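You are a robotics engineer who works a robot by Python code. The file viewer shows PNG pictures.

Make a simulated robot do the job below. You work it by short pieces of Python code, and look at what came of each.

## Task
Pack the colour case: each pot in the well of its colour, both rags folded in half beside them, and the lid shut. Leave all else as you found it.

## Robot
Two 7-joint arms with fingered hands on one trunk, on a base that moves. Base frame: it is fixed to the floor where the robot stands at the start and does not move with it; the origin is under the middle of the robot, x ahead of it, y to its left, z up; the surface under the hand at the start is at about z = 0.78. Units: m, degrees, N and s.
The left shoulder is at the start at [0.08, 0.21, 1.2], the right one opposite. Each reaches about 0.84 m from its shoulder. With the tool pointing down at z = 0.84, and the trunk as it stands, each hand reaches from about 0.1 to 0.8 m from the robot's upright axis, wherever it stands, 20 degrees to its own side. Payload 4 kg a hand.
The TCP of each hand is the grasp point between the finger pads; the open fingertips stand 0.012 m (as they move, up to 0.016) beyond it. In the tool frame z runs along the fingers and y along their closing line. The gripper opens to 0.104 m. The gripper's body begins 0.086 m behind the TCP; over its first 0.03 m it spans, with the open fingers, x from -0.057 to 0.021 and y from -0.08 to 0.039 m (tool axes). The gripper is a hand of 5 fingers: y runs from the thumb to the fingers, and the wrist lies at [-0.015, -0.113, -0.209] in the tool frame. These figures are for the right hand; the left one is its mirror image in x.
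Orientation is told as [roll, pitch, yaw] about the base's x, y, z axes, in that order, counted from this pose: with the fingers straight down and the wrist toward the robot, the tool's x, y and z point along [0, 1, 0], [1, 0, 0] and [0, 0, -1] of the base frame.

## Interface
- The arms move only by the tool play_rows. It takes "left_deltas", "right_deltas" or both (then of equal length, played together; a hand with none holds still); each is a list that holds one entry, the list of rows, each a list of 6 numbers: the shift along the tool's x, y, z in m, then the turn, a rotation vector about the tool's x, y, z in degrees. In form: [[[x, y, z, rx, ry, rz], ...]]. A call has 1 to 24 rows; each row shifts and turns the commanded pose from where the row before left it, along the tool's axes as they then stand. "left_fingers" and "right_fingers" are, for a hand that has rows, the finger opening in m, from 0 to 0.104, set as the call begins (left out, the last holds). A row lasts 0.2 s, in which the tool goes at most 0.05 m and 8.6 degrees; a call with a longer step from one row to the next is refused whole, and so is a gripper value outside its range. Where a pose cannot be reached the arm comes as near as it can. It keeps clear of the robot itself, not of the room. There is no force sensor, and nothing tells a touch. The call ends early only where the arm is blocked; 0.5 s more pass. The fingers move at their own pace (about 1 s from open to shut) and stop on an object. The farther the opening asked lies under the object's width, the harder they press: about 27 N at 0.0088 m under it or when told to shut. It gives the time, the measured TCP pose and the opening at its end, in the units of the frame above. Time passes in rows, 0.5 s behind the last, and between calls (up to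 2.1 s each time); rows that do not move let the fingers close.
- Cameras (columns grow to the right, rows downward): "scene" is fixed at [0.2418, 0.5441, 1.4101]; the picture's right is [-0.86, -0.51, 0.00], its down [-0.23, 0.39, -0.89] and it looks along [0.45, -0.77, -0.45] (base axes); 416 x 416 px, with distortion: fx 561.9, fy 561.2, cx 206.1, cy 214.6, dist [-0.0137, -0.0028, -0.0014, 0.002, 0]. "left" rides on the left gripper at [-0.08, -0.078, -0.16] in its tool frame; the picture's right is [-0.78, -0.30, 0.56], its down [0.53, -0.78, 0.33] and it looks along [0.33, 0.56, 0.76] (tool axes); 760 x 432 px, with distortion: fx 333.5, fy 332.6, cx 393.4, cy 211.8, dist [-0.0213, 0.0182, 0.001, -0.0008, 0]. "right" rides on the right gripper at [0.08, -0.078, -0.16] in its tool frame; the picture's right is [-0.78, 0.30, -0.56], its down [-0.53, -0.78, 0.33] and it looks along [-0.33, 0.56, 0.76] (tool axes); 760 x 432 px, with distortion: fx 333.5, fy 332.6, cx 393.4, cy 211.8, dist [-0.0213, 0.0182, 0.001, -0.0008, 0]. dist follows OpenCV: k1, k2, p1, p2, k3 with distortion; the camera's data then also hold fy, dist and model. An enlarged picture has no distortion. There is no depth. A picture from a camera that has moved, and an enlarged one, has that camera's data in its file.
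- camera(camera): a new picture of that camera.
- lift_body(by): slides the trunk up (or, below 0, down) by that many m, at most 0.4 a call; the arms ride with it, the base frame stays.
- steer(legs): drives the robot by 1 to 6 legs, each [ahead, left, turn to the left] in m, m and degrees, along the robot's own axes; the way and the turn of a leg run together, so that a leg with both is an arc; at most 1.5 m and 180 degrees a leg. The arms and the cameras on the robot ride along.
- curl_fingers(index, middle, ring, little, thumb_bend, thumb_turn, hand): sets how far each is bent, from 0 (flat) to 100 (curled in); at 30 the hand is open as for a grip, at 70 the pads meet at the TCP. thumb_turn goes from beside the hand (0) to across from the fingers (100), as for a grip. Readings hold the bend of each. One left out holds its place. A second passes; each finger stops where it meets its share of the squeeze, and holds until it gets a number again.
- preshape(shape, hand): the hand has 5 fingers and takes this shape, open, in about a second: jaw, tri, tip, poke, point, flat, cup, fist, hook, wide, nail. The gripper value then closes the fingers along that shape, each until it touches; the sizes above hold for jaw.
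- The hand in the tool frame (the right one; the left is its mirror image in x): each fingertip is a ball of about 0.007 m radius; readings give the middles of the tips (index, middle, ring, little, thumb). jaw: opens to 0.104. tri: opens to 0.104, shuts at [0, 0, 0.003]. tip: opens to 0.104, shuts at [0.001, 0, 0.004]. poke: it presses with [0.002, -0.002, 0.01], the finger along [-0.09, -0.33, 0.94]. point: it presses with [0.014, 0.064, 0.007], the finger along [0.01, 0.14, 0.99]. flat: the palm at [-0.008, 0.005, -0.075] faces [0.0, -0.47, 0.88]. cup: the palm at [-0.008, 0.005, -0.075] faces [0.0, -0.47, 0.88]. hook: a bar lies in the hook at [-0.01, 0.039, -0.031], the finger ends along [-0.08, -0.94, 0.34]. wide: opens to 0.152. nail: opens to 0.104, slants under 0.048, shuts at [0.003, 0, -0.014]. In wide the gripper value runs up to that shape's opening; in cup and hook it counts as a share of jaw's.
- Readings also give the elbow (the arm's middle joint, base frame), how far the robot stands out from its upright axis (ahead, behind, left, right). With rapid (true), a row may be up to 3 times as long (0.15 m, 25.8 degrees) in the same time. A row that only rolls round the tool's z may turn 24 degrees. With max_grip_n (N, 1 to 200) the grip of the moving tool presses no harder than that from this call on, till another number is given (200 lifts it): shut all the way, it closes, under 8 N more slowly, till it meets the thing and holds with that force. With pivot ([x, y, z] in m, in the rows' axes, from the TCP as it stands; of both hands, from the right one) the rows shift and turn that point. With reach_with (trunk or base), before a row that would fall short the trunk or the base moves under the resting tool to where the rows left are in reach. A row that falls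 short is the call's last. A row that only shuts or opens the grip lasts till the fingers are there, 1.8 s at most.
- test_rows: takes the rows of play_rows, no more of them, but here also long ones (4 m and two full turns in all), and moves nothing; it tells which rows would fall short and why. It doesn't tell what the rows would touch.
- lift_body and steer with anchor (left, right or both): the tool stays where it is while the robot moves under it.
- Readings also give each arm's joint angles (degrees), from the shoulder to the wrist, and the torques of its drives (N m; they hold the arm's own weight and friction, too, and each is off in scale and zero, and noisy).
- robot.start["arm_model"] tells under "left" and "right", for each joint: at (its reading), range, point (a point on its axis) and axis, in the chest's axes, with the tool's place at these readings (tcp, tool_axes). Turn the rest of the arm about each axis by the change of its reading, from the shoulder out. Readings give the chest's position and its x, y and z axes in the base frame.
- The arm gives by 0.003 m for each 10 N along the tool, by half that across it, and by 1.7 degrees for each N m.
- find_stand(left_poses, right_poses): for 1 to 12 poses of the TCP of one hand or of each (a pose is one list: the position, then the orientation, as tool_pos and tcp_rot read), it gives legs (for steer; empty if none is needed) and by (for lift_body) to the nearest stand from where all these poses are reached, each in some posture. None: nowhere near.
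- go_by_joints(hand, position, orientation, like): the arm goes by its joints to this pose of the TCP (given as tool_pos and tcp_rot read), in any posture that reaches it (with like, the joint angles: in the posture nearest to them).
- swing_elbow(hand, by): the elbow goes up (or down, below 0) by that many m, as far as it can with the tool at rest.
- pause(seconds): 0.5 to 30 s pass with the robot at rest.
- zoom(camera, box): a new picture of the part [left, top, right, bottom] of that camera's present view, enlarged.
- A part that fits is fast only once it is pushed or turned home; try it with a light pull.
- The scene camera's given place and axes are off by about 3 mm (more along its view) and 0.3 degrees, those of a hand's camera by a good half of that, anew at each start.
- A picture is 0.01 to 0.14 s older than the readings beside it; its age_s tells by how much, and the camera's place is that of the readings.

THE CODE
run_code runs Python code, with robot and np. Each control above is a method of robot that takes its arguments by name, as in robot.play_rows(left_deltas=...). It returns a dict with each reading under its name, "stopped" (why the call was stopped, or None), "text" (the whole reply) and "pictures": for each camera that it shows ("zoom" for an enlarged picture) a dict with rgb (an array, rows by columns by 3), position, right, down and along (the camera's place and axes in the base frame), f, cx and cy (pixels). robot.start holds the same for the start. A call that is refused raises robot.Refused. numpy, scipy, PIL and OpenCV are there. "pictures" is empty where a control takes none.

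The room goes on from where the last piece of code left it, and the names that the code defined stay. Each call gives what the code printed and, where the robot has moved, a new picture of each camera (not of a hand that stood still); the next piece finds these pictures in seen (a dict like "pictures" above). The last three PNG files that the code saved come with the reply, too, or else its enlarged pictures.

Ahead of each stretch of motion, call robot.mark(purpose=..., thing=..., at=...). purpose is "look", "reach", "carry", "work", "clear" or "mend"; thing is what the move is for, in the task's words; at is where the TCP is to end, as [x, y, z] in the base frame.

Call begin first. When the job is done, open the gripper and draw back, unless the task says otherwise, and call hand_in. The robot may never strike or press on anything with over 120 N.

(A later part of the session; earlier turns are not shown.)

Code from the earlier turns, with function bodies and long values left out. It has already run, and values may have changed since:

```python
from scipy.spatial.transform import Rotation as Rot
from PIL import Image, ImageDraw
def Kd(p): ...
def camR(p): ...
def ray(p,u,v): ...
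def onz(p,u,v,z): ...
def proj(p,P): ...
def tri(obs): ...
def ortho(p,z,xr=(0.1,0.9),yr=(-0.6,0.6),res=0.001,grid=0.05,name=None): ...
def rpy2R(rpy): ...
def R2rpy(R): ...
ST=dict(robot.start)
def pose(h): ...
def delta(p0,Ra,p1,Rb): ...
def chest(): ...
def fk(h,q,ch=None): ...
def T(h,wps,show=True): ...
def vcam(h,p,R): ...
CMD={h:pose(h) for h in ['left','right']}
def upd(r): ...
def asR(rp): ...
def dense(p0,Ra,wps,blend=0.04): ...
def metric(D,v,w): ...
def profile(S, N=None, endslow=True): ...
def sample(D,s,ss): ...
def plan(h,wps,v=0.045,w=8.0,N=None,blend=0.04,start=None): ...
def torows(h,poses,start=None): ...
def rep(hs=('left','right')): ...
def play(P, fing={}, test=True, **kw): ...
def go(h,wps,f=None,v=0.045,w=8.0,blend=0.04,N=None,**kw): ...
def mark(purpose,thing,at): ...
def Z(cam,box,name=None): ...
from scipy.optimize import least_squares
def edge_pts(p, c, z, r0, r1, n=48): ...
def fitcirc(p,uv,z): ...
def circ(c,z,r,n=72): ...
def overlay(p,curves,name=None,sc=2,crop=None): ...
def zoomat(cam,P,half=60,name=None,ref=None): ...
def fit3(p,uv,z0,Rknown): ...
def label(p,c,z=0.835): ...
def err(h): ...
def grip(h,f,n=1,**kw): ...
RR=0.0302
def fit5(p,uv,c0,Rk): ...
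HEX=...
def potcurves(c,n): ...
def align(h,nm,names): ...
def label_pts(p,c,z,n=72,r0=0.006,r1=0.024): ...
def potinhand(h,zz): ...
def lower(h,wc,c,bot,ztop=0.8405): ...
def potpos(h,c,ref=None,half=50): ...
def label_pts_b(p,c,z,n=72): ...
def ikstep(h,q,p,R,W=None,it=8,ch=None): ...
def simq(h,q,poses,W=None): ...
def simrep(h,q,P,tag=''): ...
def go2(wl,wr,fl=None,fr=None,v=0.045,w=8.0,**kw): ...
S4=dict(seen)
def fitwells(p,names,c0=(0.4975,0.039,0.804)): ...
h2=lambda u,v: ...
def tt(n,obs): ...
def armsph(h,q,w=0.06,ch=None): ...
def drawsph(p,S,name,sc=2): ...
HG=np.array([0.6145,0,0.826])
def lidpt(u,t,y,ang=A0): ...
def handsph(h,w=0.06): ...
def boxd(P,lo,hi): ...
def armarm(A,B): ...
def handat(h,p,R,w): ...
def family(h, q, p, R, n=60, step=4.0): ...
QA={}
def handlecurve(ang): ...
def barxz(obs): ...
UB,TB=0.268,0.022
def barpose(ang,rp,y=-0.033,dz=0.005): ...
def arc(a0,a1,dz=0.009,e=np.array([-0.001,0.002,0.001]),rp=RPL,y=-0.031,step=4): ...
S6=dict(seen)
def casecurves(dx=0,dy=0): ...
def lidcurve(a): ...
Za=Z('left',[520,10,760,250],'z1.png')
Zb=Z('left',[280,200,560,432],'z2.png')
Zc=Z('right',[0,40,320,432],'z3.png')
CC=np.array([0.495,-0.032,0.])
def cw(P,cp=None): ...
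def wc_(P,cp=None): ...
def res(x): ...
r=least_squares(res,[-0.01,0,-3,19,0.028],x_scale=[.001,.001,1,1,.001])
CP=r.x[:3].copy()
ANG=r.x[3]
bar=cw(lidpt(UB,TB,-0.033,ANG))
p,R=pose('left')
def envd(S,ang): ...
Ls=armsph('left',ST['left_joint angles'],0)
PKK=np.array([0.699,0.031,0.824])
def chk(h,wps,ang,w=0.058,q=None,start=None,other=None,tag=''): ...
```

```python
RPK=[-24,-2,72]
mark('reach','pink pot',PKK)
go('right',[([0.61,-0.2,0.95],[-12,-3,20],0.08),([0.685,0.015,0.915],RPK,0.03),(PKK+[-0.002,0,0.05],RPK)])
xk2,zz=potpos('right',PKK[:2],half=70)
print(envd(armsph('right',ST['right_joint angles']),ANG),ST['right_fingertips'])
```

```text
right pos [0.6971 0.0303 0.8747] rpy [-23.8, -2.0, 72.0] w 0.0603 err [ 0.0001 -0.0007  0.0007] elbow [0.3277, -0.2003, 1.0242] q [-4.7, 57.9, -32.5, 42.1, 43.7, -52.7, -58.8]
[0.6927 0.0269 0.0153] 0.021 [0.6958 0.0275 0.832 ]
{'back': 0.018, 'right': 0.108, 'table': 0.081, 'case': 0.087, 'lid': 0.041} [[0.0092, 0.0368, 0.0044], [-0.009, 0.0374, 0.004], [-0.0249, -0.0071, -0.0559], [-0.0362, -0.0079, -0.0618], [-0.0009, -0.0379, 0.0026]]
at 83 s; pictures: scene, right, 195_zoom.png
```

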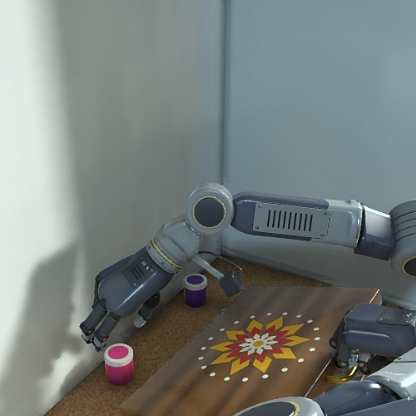

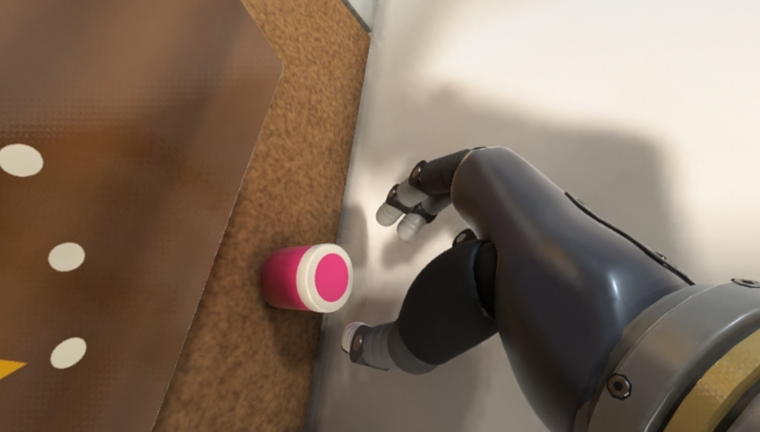

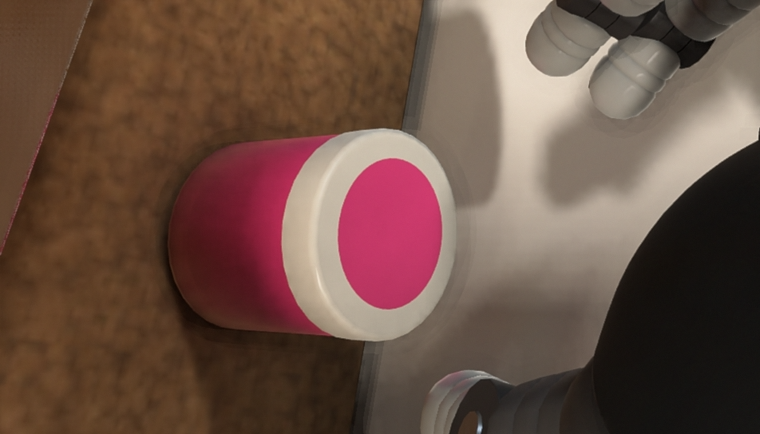

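```python
go('right',[(np.array([0.697,0.029,0.8235])-err('right'),RPK)],v=0.025)
grip('right',0.0,max_grip_n=14); rep(['right'])
zz=zoomat('right',pose('right')[0],75,'z1.png')
wk=[([0.69,0.025,0.885],RPK,0.02),([0.645,-0.1,0.935],[-24,-2,40],0.06),([0.60,-0.295,0.91],[-24,-2,-12],0.03),([0.60,-0.30,0.824],[-24,-2,-15])]
chk('right',wk,ANG,0.04)
```

```text
right pos [0.6962 0.029  0.8239] rpy [-23.8, -2.0, 72.0] w 0.0603 err [-0.0007 -0.0007  0.0011] elbow [0.3186, -0.1919, 1.0178] q [-6.5, 55.6, -31.4, 35.2, 45.8, -45.6, -64.6]
grip right 0.0368 [[0.0085, 0.0224, 0.0038], [-0.0088, 0.0255, 0.0042], [-0.0249, -0.0071, -0.0559], [-0.0357, -0.0078, -0.0635], [-0.0002, -0.0293, 0.0031]] [59.0, 56.0, 96.0, 97.0, 54.0, 100.0] None
right pos [0.6963 0.0288 0.8244] rpy [-24.0, -2.0, 72.0] w 0.0368 err [-0.0006 -0.0009  0.0016] elbow [0.322, -0.194, 1.0165] q [-6.5, 55.6, -31.4, 35.3, 45.8, -45.6, -64.5]
 [ 17.  33. -29.  72. -21. -74.  20.] elbow [ 0.22 -0.26  0.94] {'back': 0.015, 'right': 0.038, 'table': 0.028, 'case': 0.052, 'lid': 0.018} arms 0.033 miss 0.0
at 85 s; pictures: scene, right, z1.png
```

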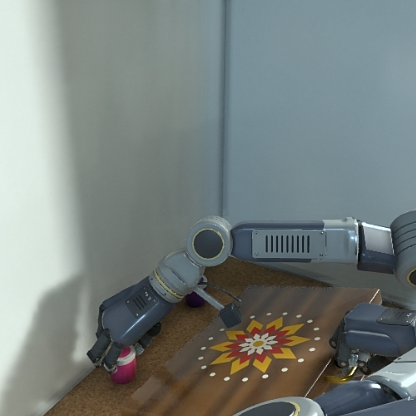

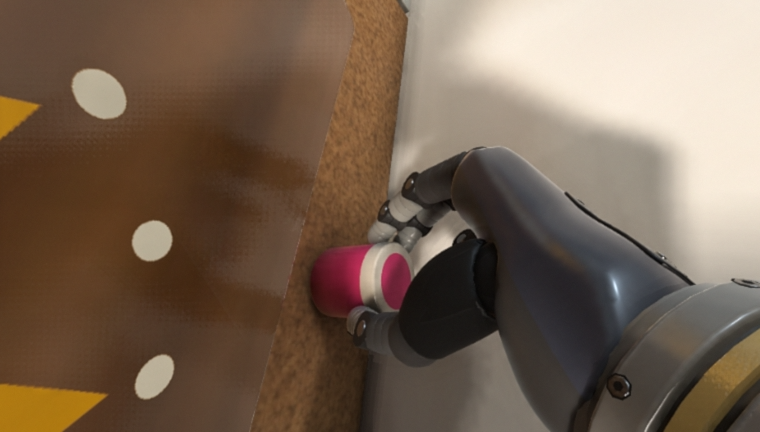

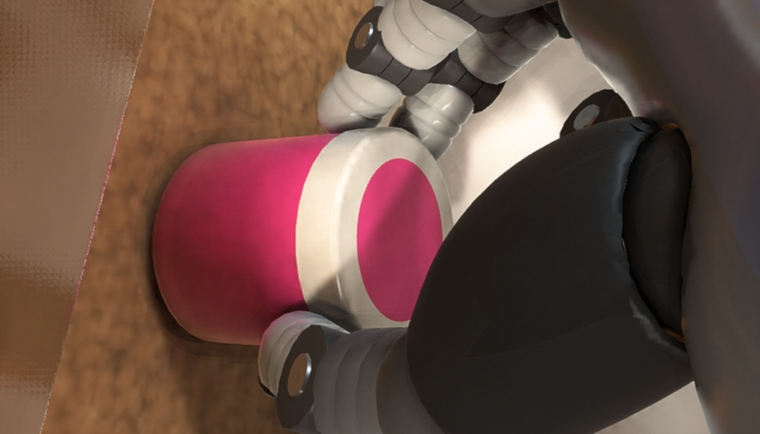

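```python
PS=np.array([0.565,-0.305,0.8245])
mark('carry','pink pot',PS)
wk=[([0.69,0.025,0.885],RPK,0.02),([0.645,-0.1,0.935],[-24,-2,40],0.06),([0.57,-0.30,0.915],[-24,-2,-10],0.03),(PS+[0,0,0.01],[-24,-2,-12])]
chk('right',wk,ANG,0.04)
go('right',wk)
zz=zoomat('right',pose('right')[0],75)
c,n,e=potinhand('right',zz); print(c.round(4),np.degrees(n[:2]).round(1),e); overlay(zz,potcurves(c,n),'z1.png')
```

```text
[ 21.  26. -30.  84. -20. -76.  13.] elbow [ 0.19 -0.26  0.92] {'back': 0.015, 'right': 0.036, 'table': 0.035, 'case': 0.065, 'lid': 0.024} arms 0.033 miss 0.0
right pos [ 0.5646 -0.3048  0.8324] rpy [-23.9, -2.0, -12.0] w 0.0346 err [-0.0004  0.0002 -0.0021] elbow [0.183, -0.2626, 0.924] q [22.2, 25.9, -30.8, 84.7, -19.9, -76.3, 13.3]
[ 0.56   -0.307   0.8404] [ 1.  -2.3] 4.273342072877093e-05
at 90 s; pictures: scene, right, z1.png
```

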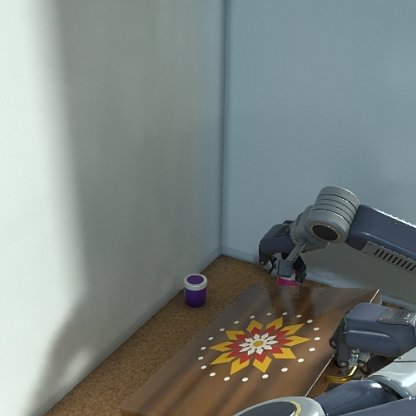

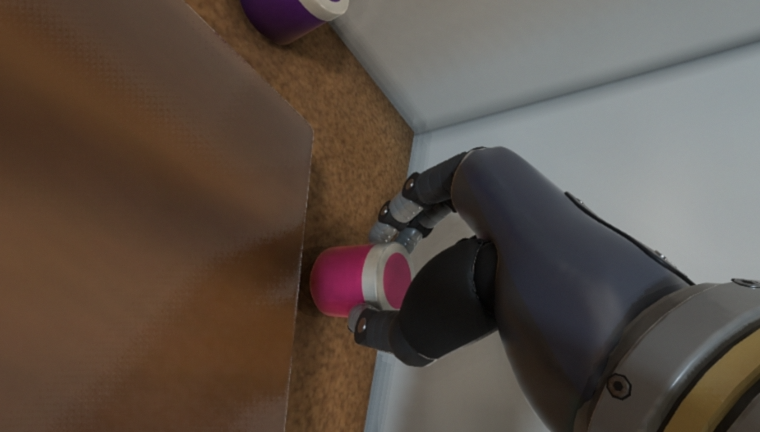

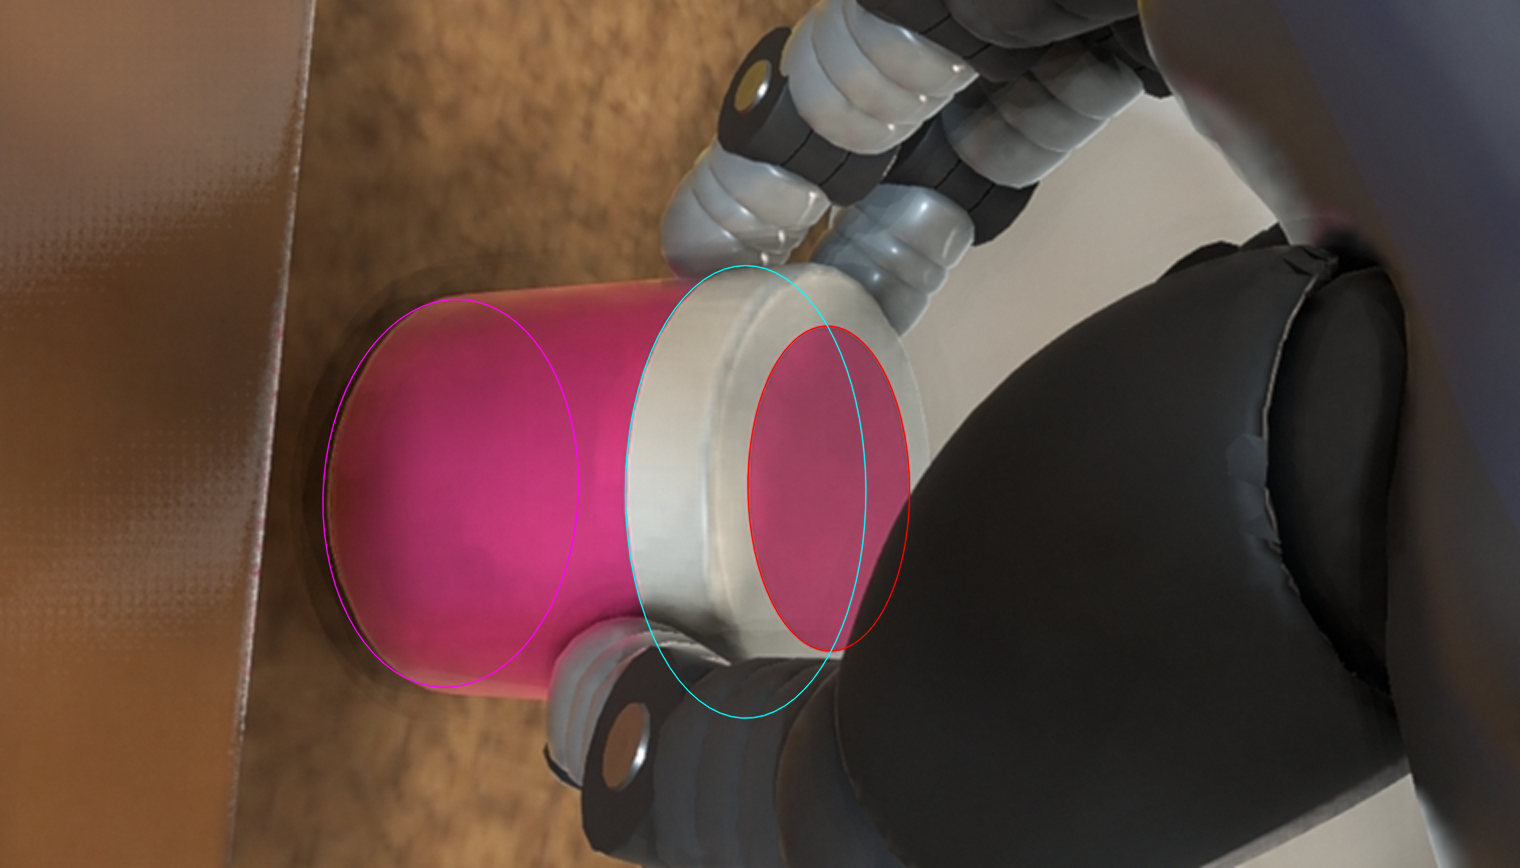

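```python
RPP=[16,-3,-66]; PP=np.array([0.7015,-0.203,0.8235])
go('right',[(CMD['right'][0]+[0,0,-0.008],CMD['right'][1])],v=0.008)
mark('clear','pink pot',PS+[0,0,0.06])
grip('right',0.06)
wp=[(CMD['right'][0]+[0,0.003,0.06],[-22,-2,-14],0.025),([0.66,-0.235,0.91],[8,-3,-55],0.03),(PP+[0,0,0.05],RPP)]
chk('right',wp+[(PP,RPP)],ANG)
mark('reach','purple pot',PP)
go('right',wp)
xp2,zz=potpos('right',PP[:2],half=70)
print(envd(armsph('right',ST['right_joint angles']),ANG))
```

```text
right pos [ 0.5653 -0.3044  0.8254] rpy [-23.9, -2.0, -12.0] w 0.0346 err [ 0.0003  0.0006 -0.0011] elbow [0.1807, -0.2618, 0.9234] q [22.1, 25.4, -30.9, 83.5, -20.3, -75.0, 14.0]
grip right 0.0592 [[0.009, 0.0367, 0.0044], [-0.0082, 0.0375, 0.0036], [-0.0249, -0.0063, -0.0567], [-0.0362, -0.0084, -0.0627], [-0.0011, -0.0376, 0.0033]] [47.0, 47.0, 96.0, 97.0, 47.0, 100.0] None
 [ -4.  50. -17.  41. -26. -72.  93.] elbow [ 0.3  -0.2   0.99] {'back': 0.016, 'right': 0.039, 'table': 0.028, 'case': 0.062, 'lid': 0.026} arms 0.032 miss 0.0
right pos [ 0.7011 -0.2015  0.8728] rpy [15.9, -2.8, -66.0] w 0.0592 err [-0.0004  0.0015 -0.0007] elbow [0.3028, -0.2039, 0.9993] q [-3.2, 51.6, -16.5, 49.1, -24.7, -79.2, 87.2]
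[ 0.7079 -0.2023  0.0155] 0.02 [ 0.7079 -0.2028  0.8338]
{'back': 0.018, 'right': 0.103, 'table': 0.079, 'case': 0.093, 'lid': 0.035}
at 95 s; pictures: scene, right, 214_zoom.png
```

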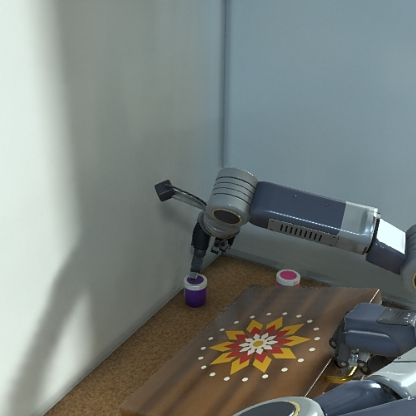

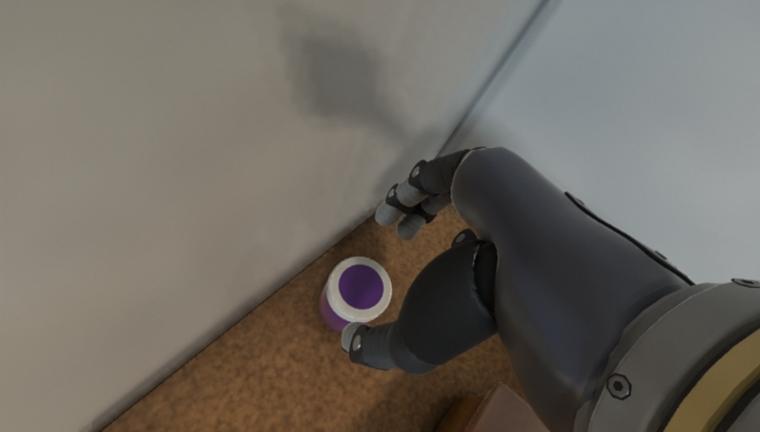

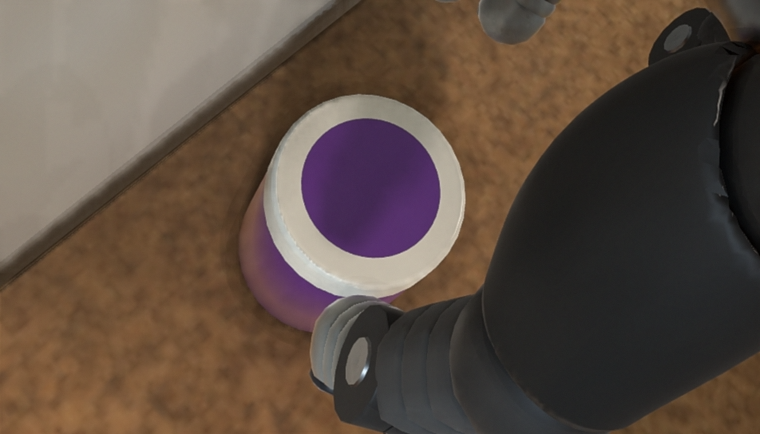

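```python
go('right',[(np.array([0.7035,-0.204,0.8235])-err('right'),RPP)],v=0.025)
grip('right',0.0,max_grip_n=14); rep(['right'])
assert 0.03<ST['right_width']<0.046
for PK2,rp in (([0.47,-0.29,0.92],[16,-3,-45]),([0.48,-0.305,0.92],[16,-3,-40]),([0.46,-0.31,0.92],[16,-3,-50])):
    wk=[([0.70,-0.207,0.89],RPP,0.025),([0.60,-0.28,0.92],[16,-3,-55],0.05),(PK2,rp)]
    q,s=chk('right',wk,ANG,0.04)
    S=armsph('right',q,0.04); print([envd(S,a)['lid'] for a in (30,45,60,75,90,103)],[armarm(S,armsph('left',x,0)) for x in QA.values()])
```

```text
right pos [ 0.7046 -0.2053  0.8235] rpy [15.7, -2.8, -65.9] w 0.0592 err [ 0.0007  0.0002 -0.0007] elbow [0.2982, -0.2016, 0.994] q [-3.6, 50.2, -16.8, 41.8, -25.9, -71.9, 91.6]
grip right 0.0393 [[0.009, 0.0252, 0.0036], [-0.0091, 0.0253, 0.0028], [-0.0253, -0.0069, -0.058], [-0.0365, -0.0068, -0.0649], [0.0007, -0.0272, 0.0025]] [56.0, 56.0, 97.0, 98.0, 54.0, 100.0] None
right pos [ 0.7046 -0.2053  0.8237] rpy [15.8, -2.8, -65.8] w 0.0393 err [ 0.0007  0.0002 -0.0005] elbow [0.2982, -0.2016, 0.994] q [-3.6, 50.2, -16.8, 41.9, -25.9, -71.9, 91.6]
 [ 22.  12. -13. 119. -10. -89.  39.] elbow [ 0.12 -0.23  0.9 ] {'back': 0.017, 'right': 0.024, 'table': 0.038, 'case': 0.068, 'lid': 0.03} arms 0.033 miss 0.0
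[0.047, 0.045, 0.058, 0.09, 0.119, 0.133] [0.139, 0.121, 0.104, 0.088, 0.093, 0.085, 0.08, 0.068]
 [ 25.  14. -11. 116.  -3. -88.  31.] elbow [ 0.13 -0.24  0.9 ] {'back': 0.017, 'right': 0.006, 'table': 0.037, 'case': 0.068, 'lid': 0.03} arms 0.033 miss 0.0
[0.065, 0.061, 0.057, 0.088, 0.12, 0.133] [0.15, 0.134, 0.125, 0.114, 0.114, 0.101, 0.089, 0.078]
 [ 23.  11. -12. 120. -12. -90.  41.] elbow [ 0.11 -0.23  0.9 ] {'back': 0.017, 'right': 0.007, 'table': 0.038, 'case': 0.068, 'lid': 0.03} arms 0.033 miss 0.0
[0.064, 0.062, 0.059, 0.092, 0.142, 0.156] [0.15, 0.132, 0.112, 0.095, 0.098, 0.089, 0.083, 0.07]
at 97 s; pictures: scene, right
```

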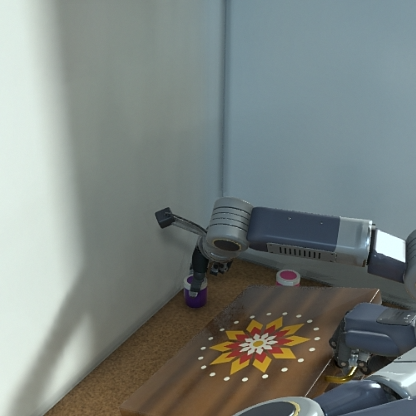

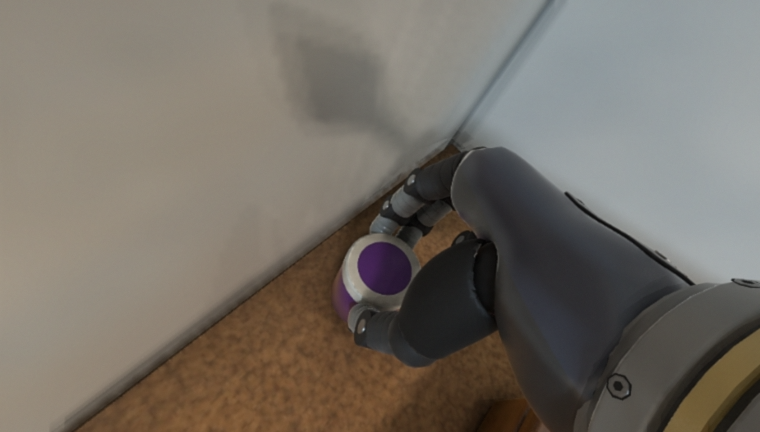

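```python
PK2=[0.47,-0.285,0.92]
mark('carry','purple pot',PK2)
go('right',[([0.70,-0.207,0.89],RPP,0.025),([0.60,-0.275,0.92],[16,-3,-55],0.05),(PK2,[16,-3,-45])])
TB=0.015
def lidarc(a0,a1,dz,yaw0,yaw1,pit=-16,e=np.array([-0.0015,0.001,0.0015]),y=-0.033,step=4):
    n=max(2,int(abs(a1-a0)/step)+1); out=[]
    for a in np.linspace(a0,a1,n)[1:]:
        f=min(1,abs(a-a0)/30); R=rpy2R([0,pit,yaw0+(yaw1-yaw0)*f])
        out.append((cw(lidpt(UB,TB,y,a))+R@np.array([0,0,dz])-e,R,0.0))
    return out
wl=lidarc(ANG,103.2,0.017,-10,-3)
print(CMD['left'][0].round(4),wl[0][0].round(4),wl[-1][0].round(4))
mark('work','lid',wl[-1][0])
go('left',wl,v=0.026)
S7=robot.camera(camera='right')['pictures']['right']; Image.fromarray(S7['rgb']).save('z1.png')
```

```text
right pos [ 0.4699 -0.2856  0.9197] rpy [16.1, -3.2, -45.0] w 0.0369 err [-0.0001 -0.0006 -0.0003] elbow [0.1149, -0.229, 0.901] q [20.8, 11.3, -13.4, 119.3, -10.4, -89.2, 39.5]
[ 0.3632 -0.0334  0.9025] [ 0.3658 -0.0335  0.9232] [ 0.6837 -0.051   1.0657]
left pos [ 0.6803 -0.0507  1.0669] rpy [-0.2, -16.1, -2.9] w 0.0005 err [-0.0034  0.0003  0.0012] elbow [0.3769, 0.2319, 1.1581] q [0.5, 82.9, -69.8, 62.1, 30.3, -72.6, 56.7]
at 104 s; pictures: scene, right, left, z1.png
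```

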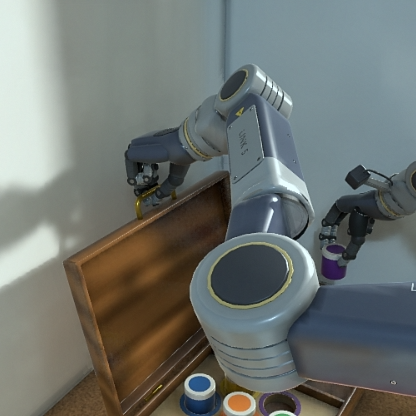

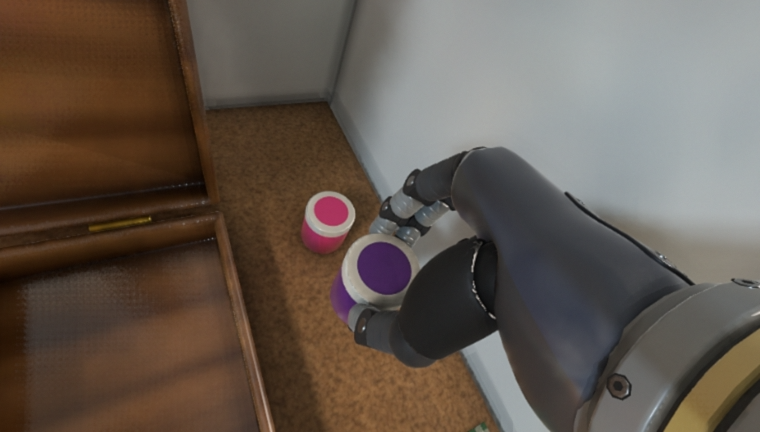

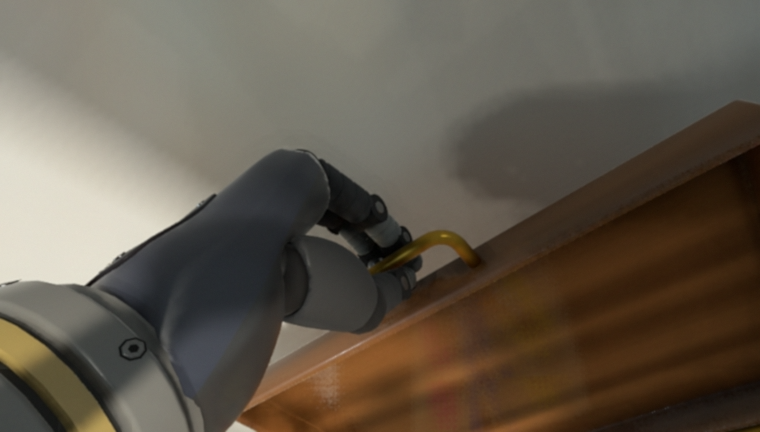

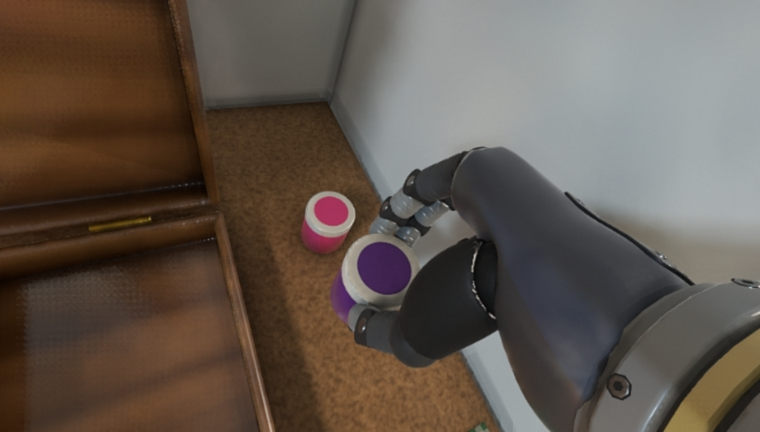

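```python
def lidcurve(a,t=0.002): return np.array([lidpt(0.003,t,-0.207,a),lidpt(0.239,t,-0.207,a),lidpt(0.239,t,0.143,a),lidpt(0.003,t,0.143,a),lidpt(0.003,t,-0.207,a)])
def handlecurve(ang): return np.array([lidpt(0.239,TB,0.006,ang),lidpt(0.268,TB,0.006,ang),lidpt(0.268,TB,-0.0725,ang),lidpt(0.239,TB,-0.0725,ang)])
hinges=[np.array([[0.6145,-0.1247,0.826],[0.6145,-0.1602,0.826]]),np.array([[0.6145,0.095,0.826],[0.6145,0.06,0.826]])]
overlay(seen['scene'],[cw(c) for c in [lidcurve(102),handlecurve(102)]+hinges+casecurves()],'z1.png',sc=3)
overlay(S7,[cw(c) for c in [lidcurve(102)]+hinges+casecurves()],'z2.png')
overlay(S4['scene'],[c for c in [lidcurve(102),handlecurve(102)]+hinges+casecurves()],'z3.png',sc=3)
```

```text
at 104 s; pictures: z1.png, z2.png, z3.png
```

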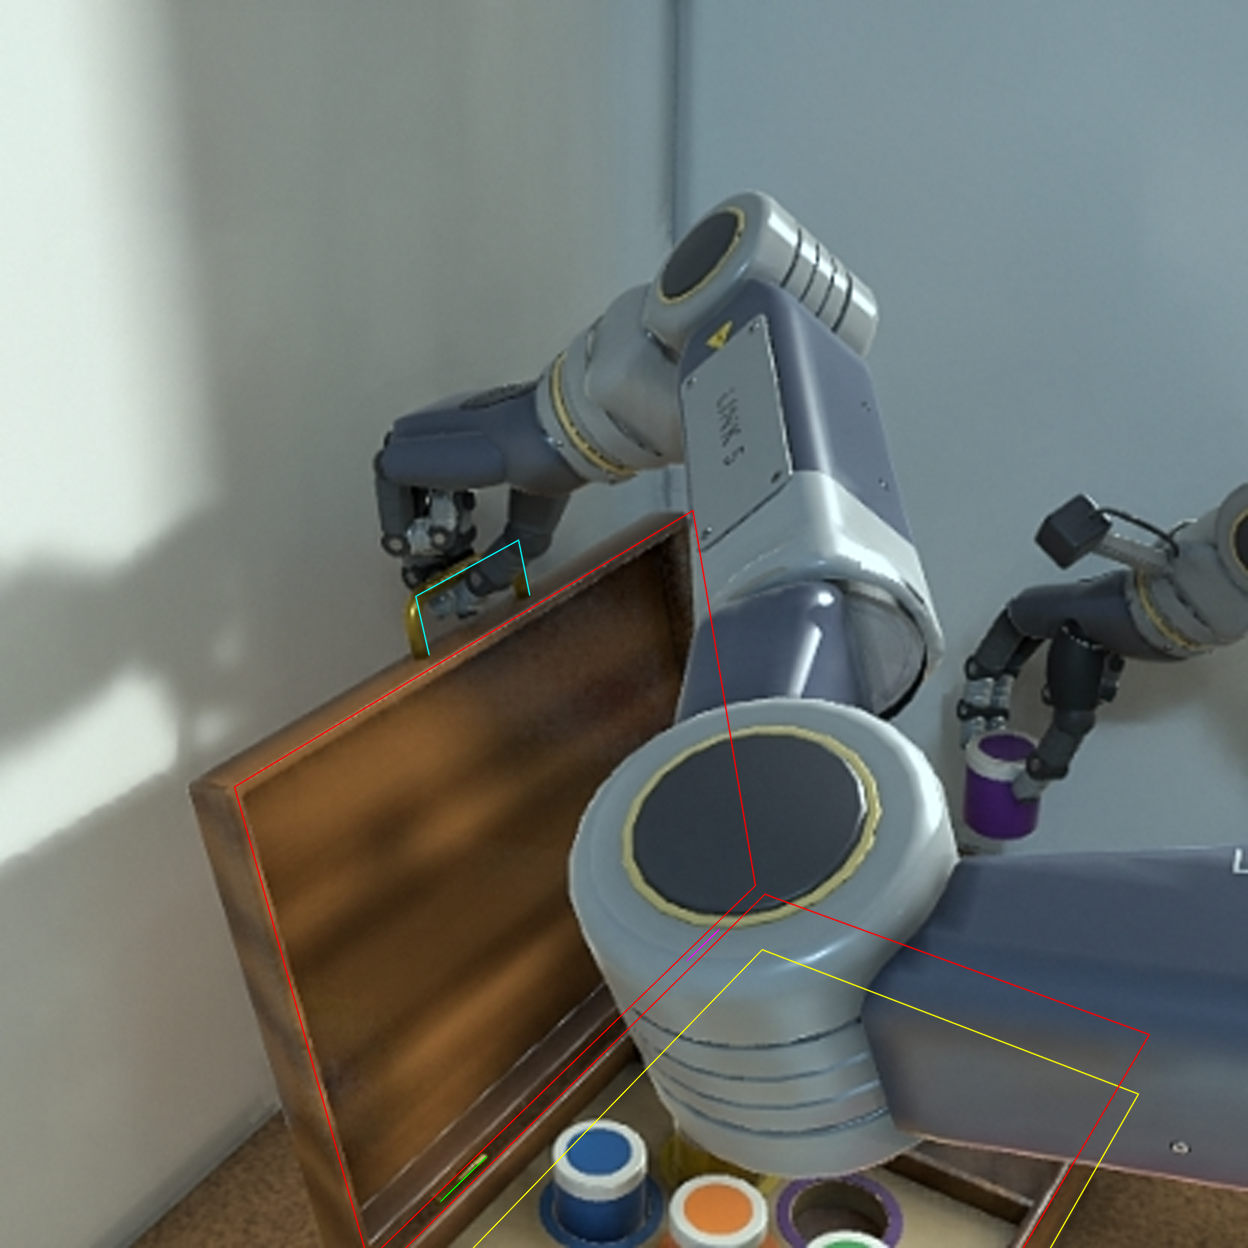

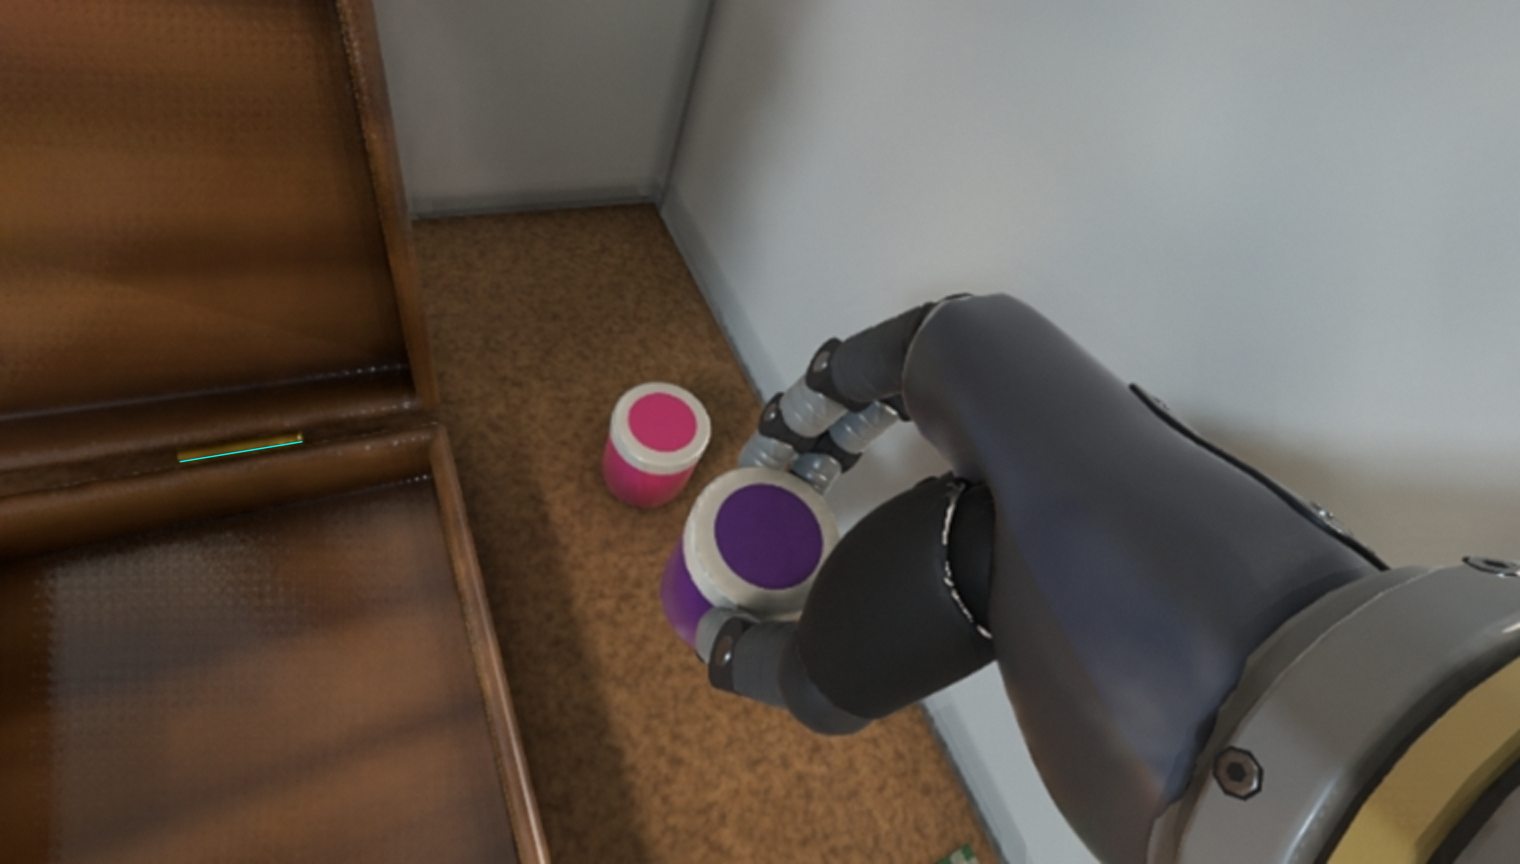

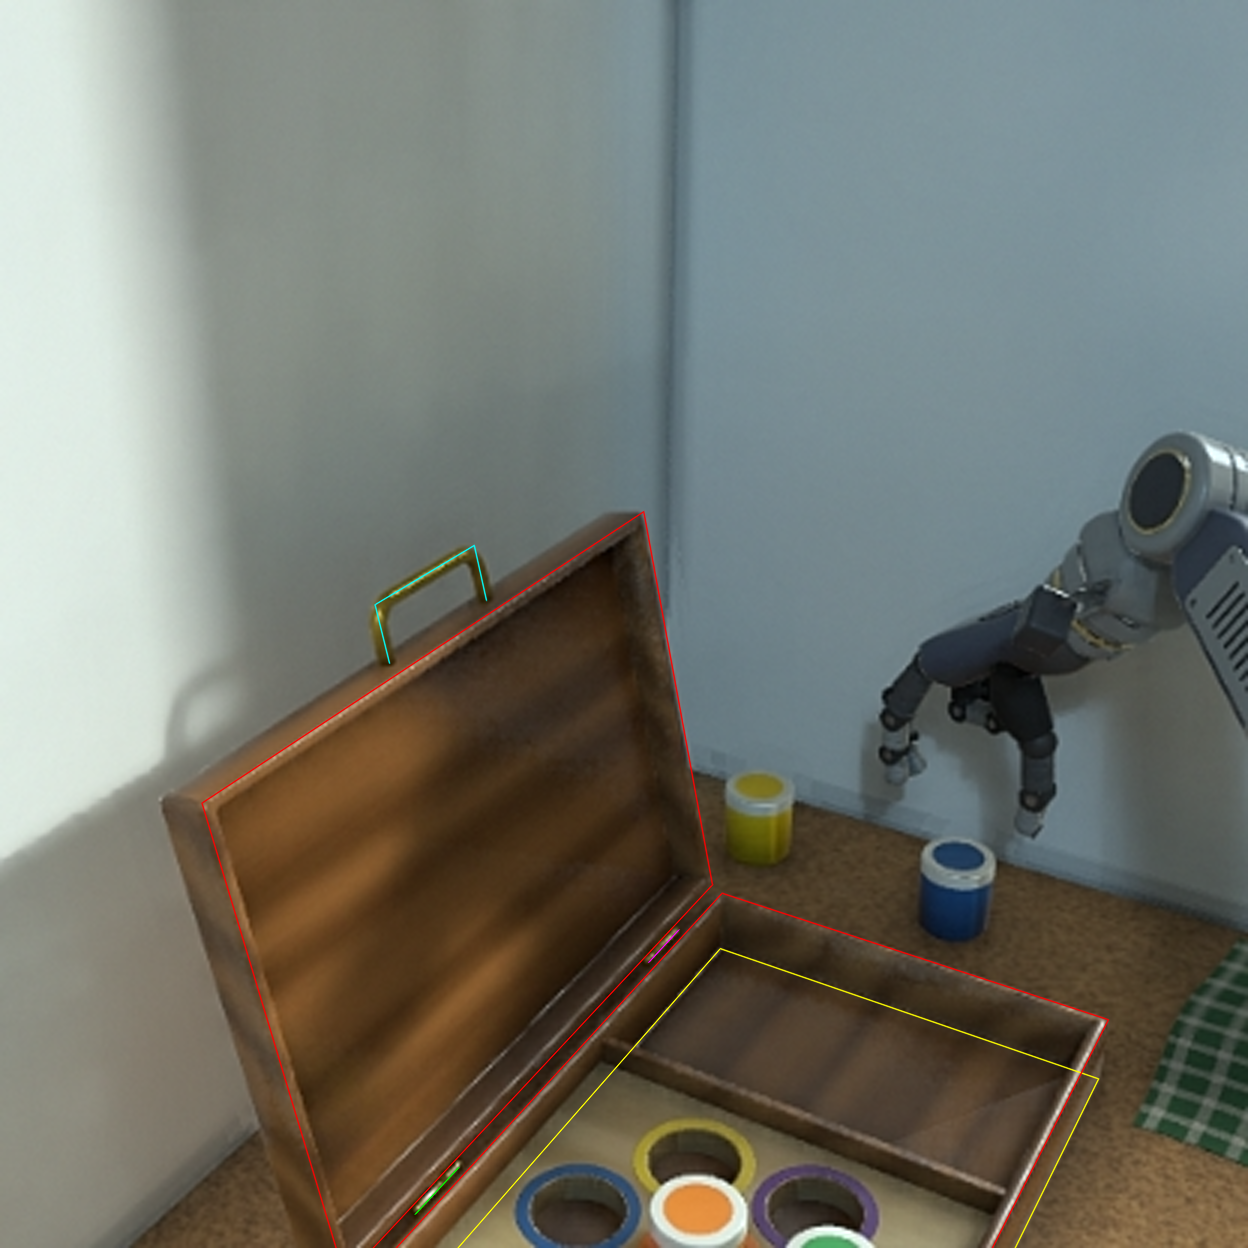

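```python
p,R=CMD['left']
mark('clear','lid handle',p-R[:,2]*0.05)
P1=[(p-R[:,2]*d,R) for d in (0.004,0.007,0.009)]
wl=[(p-R[:,2]*0.05,R,0.02),([0.57,0.02,1.13],[0,-12,-20],0.05),([0.36,0.17,0.99],[0,-3,-68],0.08),([0.255,0.20,0.88],[0,0,-89])]
Pl=P1+plan('left',wl,start=P1[-1])
WP=cw([0.4645,-0.019,0]); print(WP)
RW=[16,-3,-32]
wr=[([0.46,-0.06,0.91],RW,0.03),([WP[0],WP[1],0.89],RW,0.02),([WP[0],WP[1],0.856],RW)]
Pr=plan('right',wr); Pr=[CMD['right']]*(len(Pl)-len(Pr))+Pr
ql=simq('left',ST['left_joint angles'],Pl); qr=simq('right',ST['right_joint angles'],Pr)
print(len(Pl),[armarm(armsph('left',a,0.04),armsph('right',b,0.04)) for a,b in zip(ql,qr)])
print(ql[-1].round(0),qr[-1].round(0),fk('right',qr[-1])[2][3].round(2),envd(armsph('right',qr[-1],0.04),102))
print(robot.test_rows(left_deltas=[torows('left',Pl)],right_deltas=[torows('right',Pr)])['text'])
```

```text
[ 0.45287025 -0.02299599  0.        ]
19 [0.136, 0.137, 0.138, 0.147, 0.159, 0.172, 0.194, 0.218, 0.225, 0.225, 0.216, 0.195, 0.175, 0.161, 0.151, 0.142, 0.128, 0.129, 0.133]
[ 107.   42. -102.  124.   79.  -95.  -67.] [ -9.  13. -35. 104. -28. -89.  76.] [ 0.13 -0.21  0.91] {'back': 0.249, 'right': 0.096, 'table': 0.056, 'case': 0.019, 'lid': 0.113}
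every row is in reach
left fingertips at the last pose, as now bent (base frame): [[0.246, 0.196, 0.878], [0.263, 0.198, 0.88], [0.279, 0.204, 0.946], [0.291, 0.206, 0.952], [0.254, 0.203, 0.88]]
right fingertips at the last pose, as now bent (base frame): [[0.479, -0.028, 0.856], [0.471, -0.042, 0.851], [0.425, -0.056, 0.912], [0.417, -0.066, 0.914], [0.43, -0.008, 0.852]]
at 104 s; pictures: scene
```

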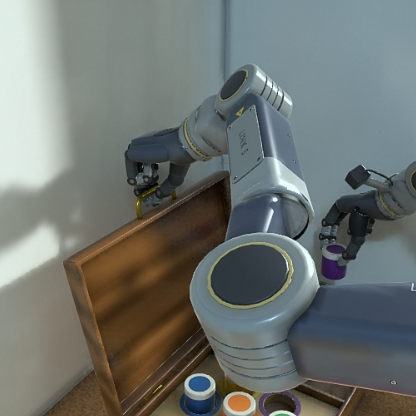

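```python
P1=[(p-R[:,2]*d,R) for d in (0.007,0.008,0.010)]
Pl=P1+plan('left',wl,start=P1[-1])
mark('carry','purple pot',[WP[0],WP[1],0.829])
play({'left':Pl,'right':Pr},{'left':0.03}); rep()
def fitwells(p,names,c0=None):
    c=cw([0.4975,0.038,0.803]); best=None; a=np.radians(CP[2]); Rz=np.array([[np.cos(a),np.sin(a)],[-np.sin(a),np.cos(a)]])
    O=np.array(p['position'])
    def one(x0):
        Ds=[];Hs=[]; cs,sn=np.cos(x0[3]),np.sin(x0[3])
        for nm in names:
            uv=edge_pts(p,np.array(x0[:2])+HEX[nm]@np.array([[cs,sn],[-sn,cs]]),x0[2],0.0268,0.0345)
            for u,v in uv: Ds.append(ray(p,u,v)[1]); Hs.append(HEX[nm])
        D=np.array(Ds);H=np.array(Hs)
        def f(x):
            P=O+D*((x[2]-O[2])/D[:,2])[:,None]; c,s=np.cos(x[3]),np.sin(x[3])
            return np.r_[np.linalg.norm(P[:,:2]-x[:2]-H@np.array([[c,s],[-s,c]]),axis=1)-RR,(x[3]-a)*0.02]
        r=least_squares(f,x0,loss='cauchy',f_scale=0.0003,x_scale=[.001,.001,.001,.01])
        return r.x,-np.sum(np.abs(r.fun)<0.0004)
    for dx in (-0.004,0,0.004):
        for dy in (-0.004,0,0.004):
            x,e=one([c[0]+dx,c[1]+dy,c[2],a])
            if best is None or e<best[1]: best=(x,e)
    return one(best[0])
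c,n,wc,bot=align('right','purple',['purple','yellow','blue','orange','pink','green'])
```

```text
left pos [0.2542 0.2003 0.8812] rpy [0.0, 0.0, -88.7] w 0.0308 err [-0.0008  0.0003  0.0012] elbow [-0.0004, 0.4161, 0.9982] q [106.5, 47.2, -103.0, 125.6, 82.2, -90.6, -65.5]
right pos [ 0.4526 -0.0225  0.855 ] rpy [15.9, -2.7, -31.9] w 0.0362 err [-0.0003  0.0005 -0.001 ] elbow [0.1319, -0.2132, 0.9033] q [-8.7, 12.6, -35.4, 104.6, -27.6, -90.1, 75.7]
top [ 0.4532 -0.0192  0.8644] tilt deg [1.84 0.69] 3.415409722800321e-05 in tool [ 0.0056 -0.0008 -0.0083]
wells [ 0.4893  0.0352  0.8039 -0.0506] -152 well [ 0.4537 -0.0199] bottom [ 0.4516 -0.0198  0.8145] shift [ 0.0021 -0.0001]
at 108 s; pictures: scene, right, left, z1.png
```

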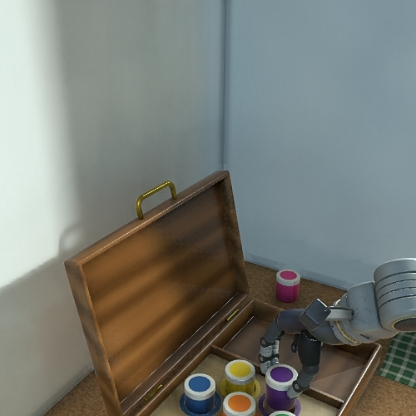

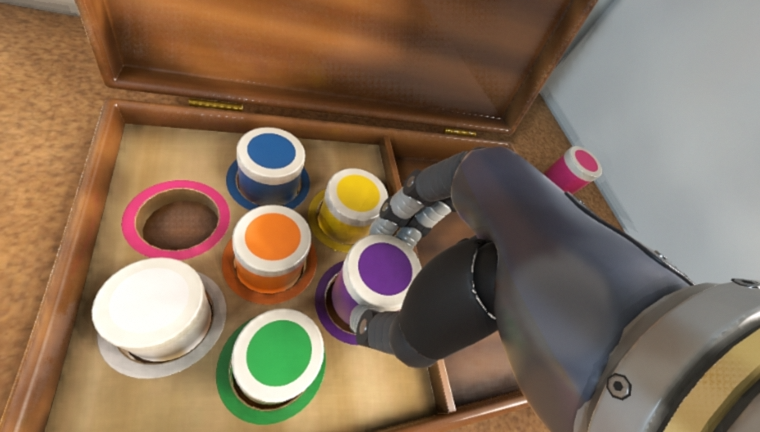

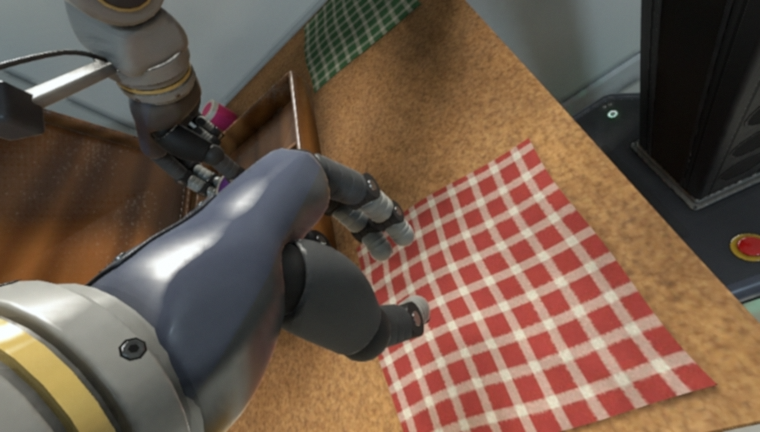

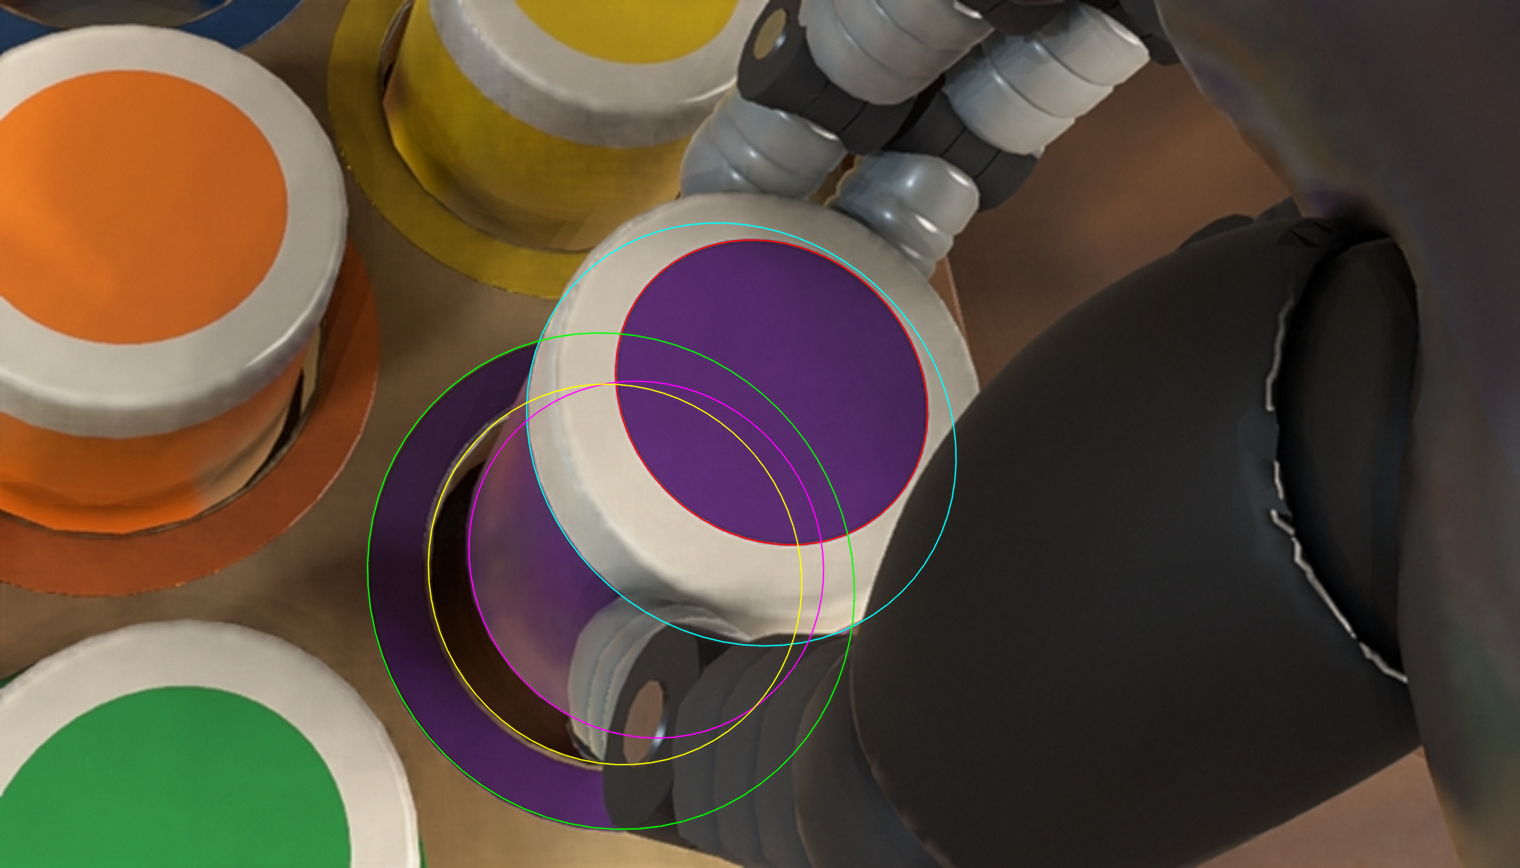

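```python
S8=dict(seen)
lower('right',wc,c,bot,ztop=0.8402)
c,n,wc,bot=align('right','purple',['purple','yellow','blue','orange','pink','green'])
xk3,zz=potpos('scene',(0.563,-0.307),half=30)
```

```text
right pos [ 0.4544 -0.023   0.8308] rpy [15.8, -2.7, -31.9] w 0.0362 err [-0.0001  0.0003 -0.001 ] elbow [0.1205, -0.2142, 0.9027] q [-8.1, 10.3, -35.2, 101.8, -28.7, -85.4, 77.0]
top [ 0.4535 -0.02    0.8407] tilt deg [1.76 0.54] 3.8420752634879714e-05 in tool [ 0.0047 -0.0019 -0.009 ]
wells [ 0.4878  0.0349  0.8028 -0.0514] -141 well [ 0.4521 -0.0202] bottom [ 0.4519 -0.0205  0.7907] shift [0.0002 0.0003]
[ 0.5591 -0.3031  0.0158] 0.049 [ 0.5549 -0.2919  0.8426]
at 110 s; pictures: scene, right, z1.png
```

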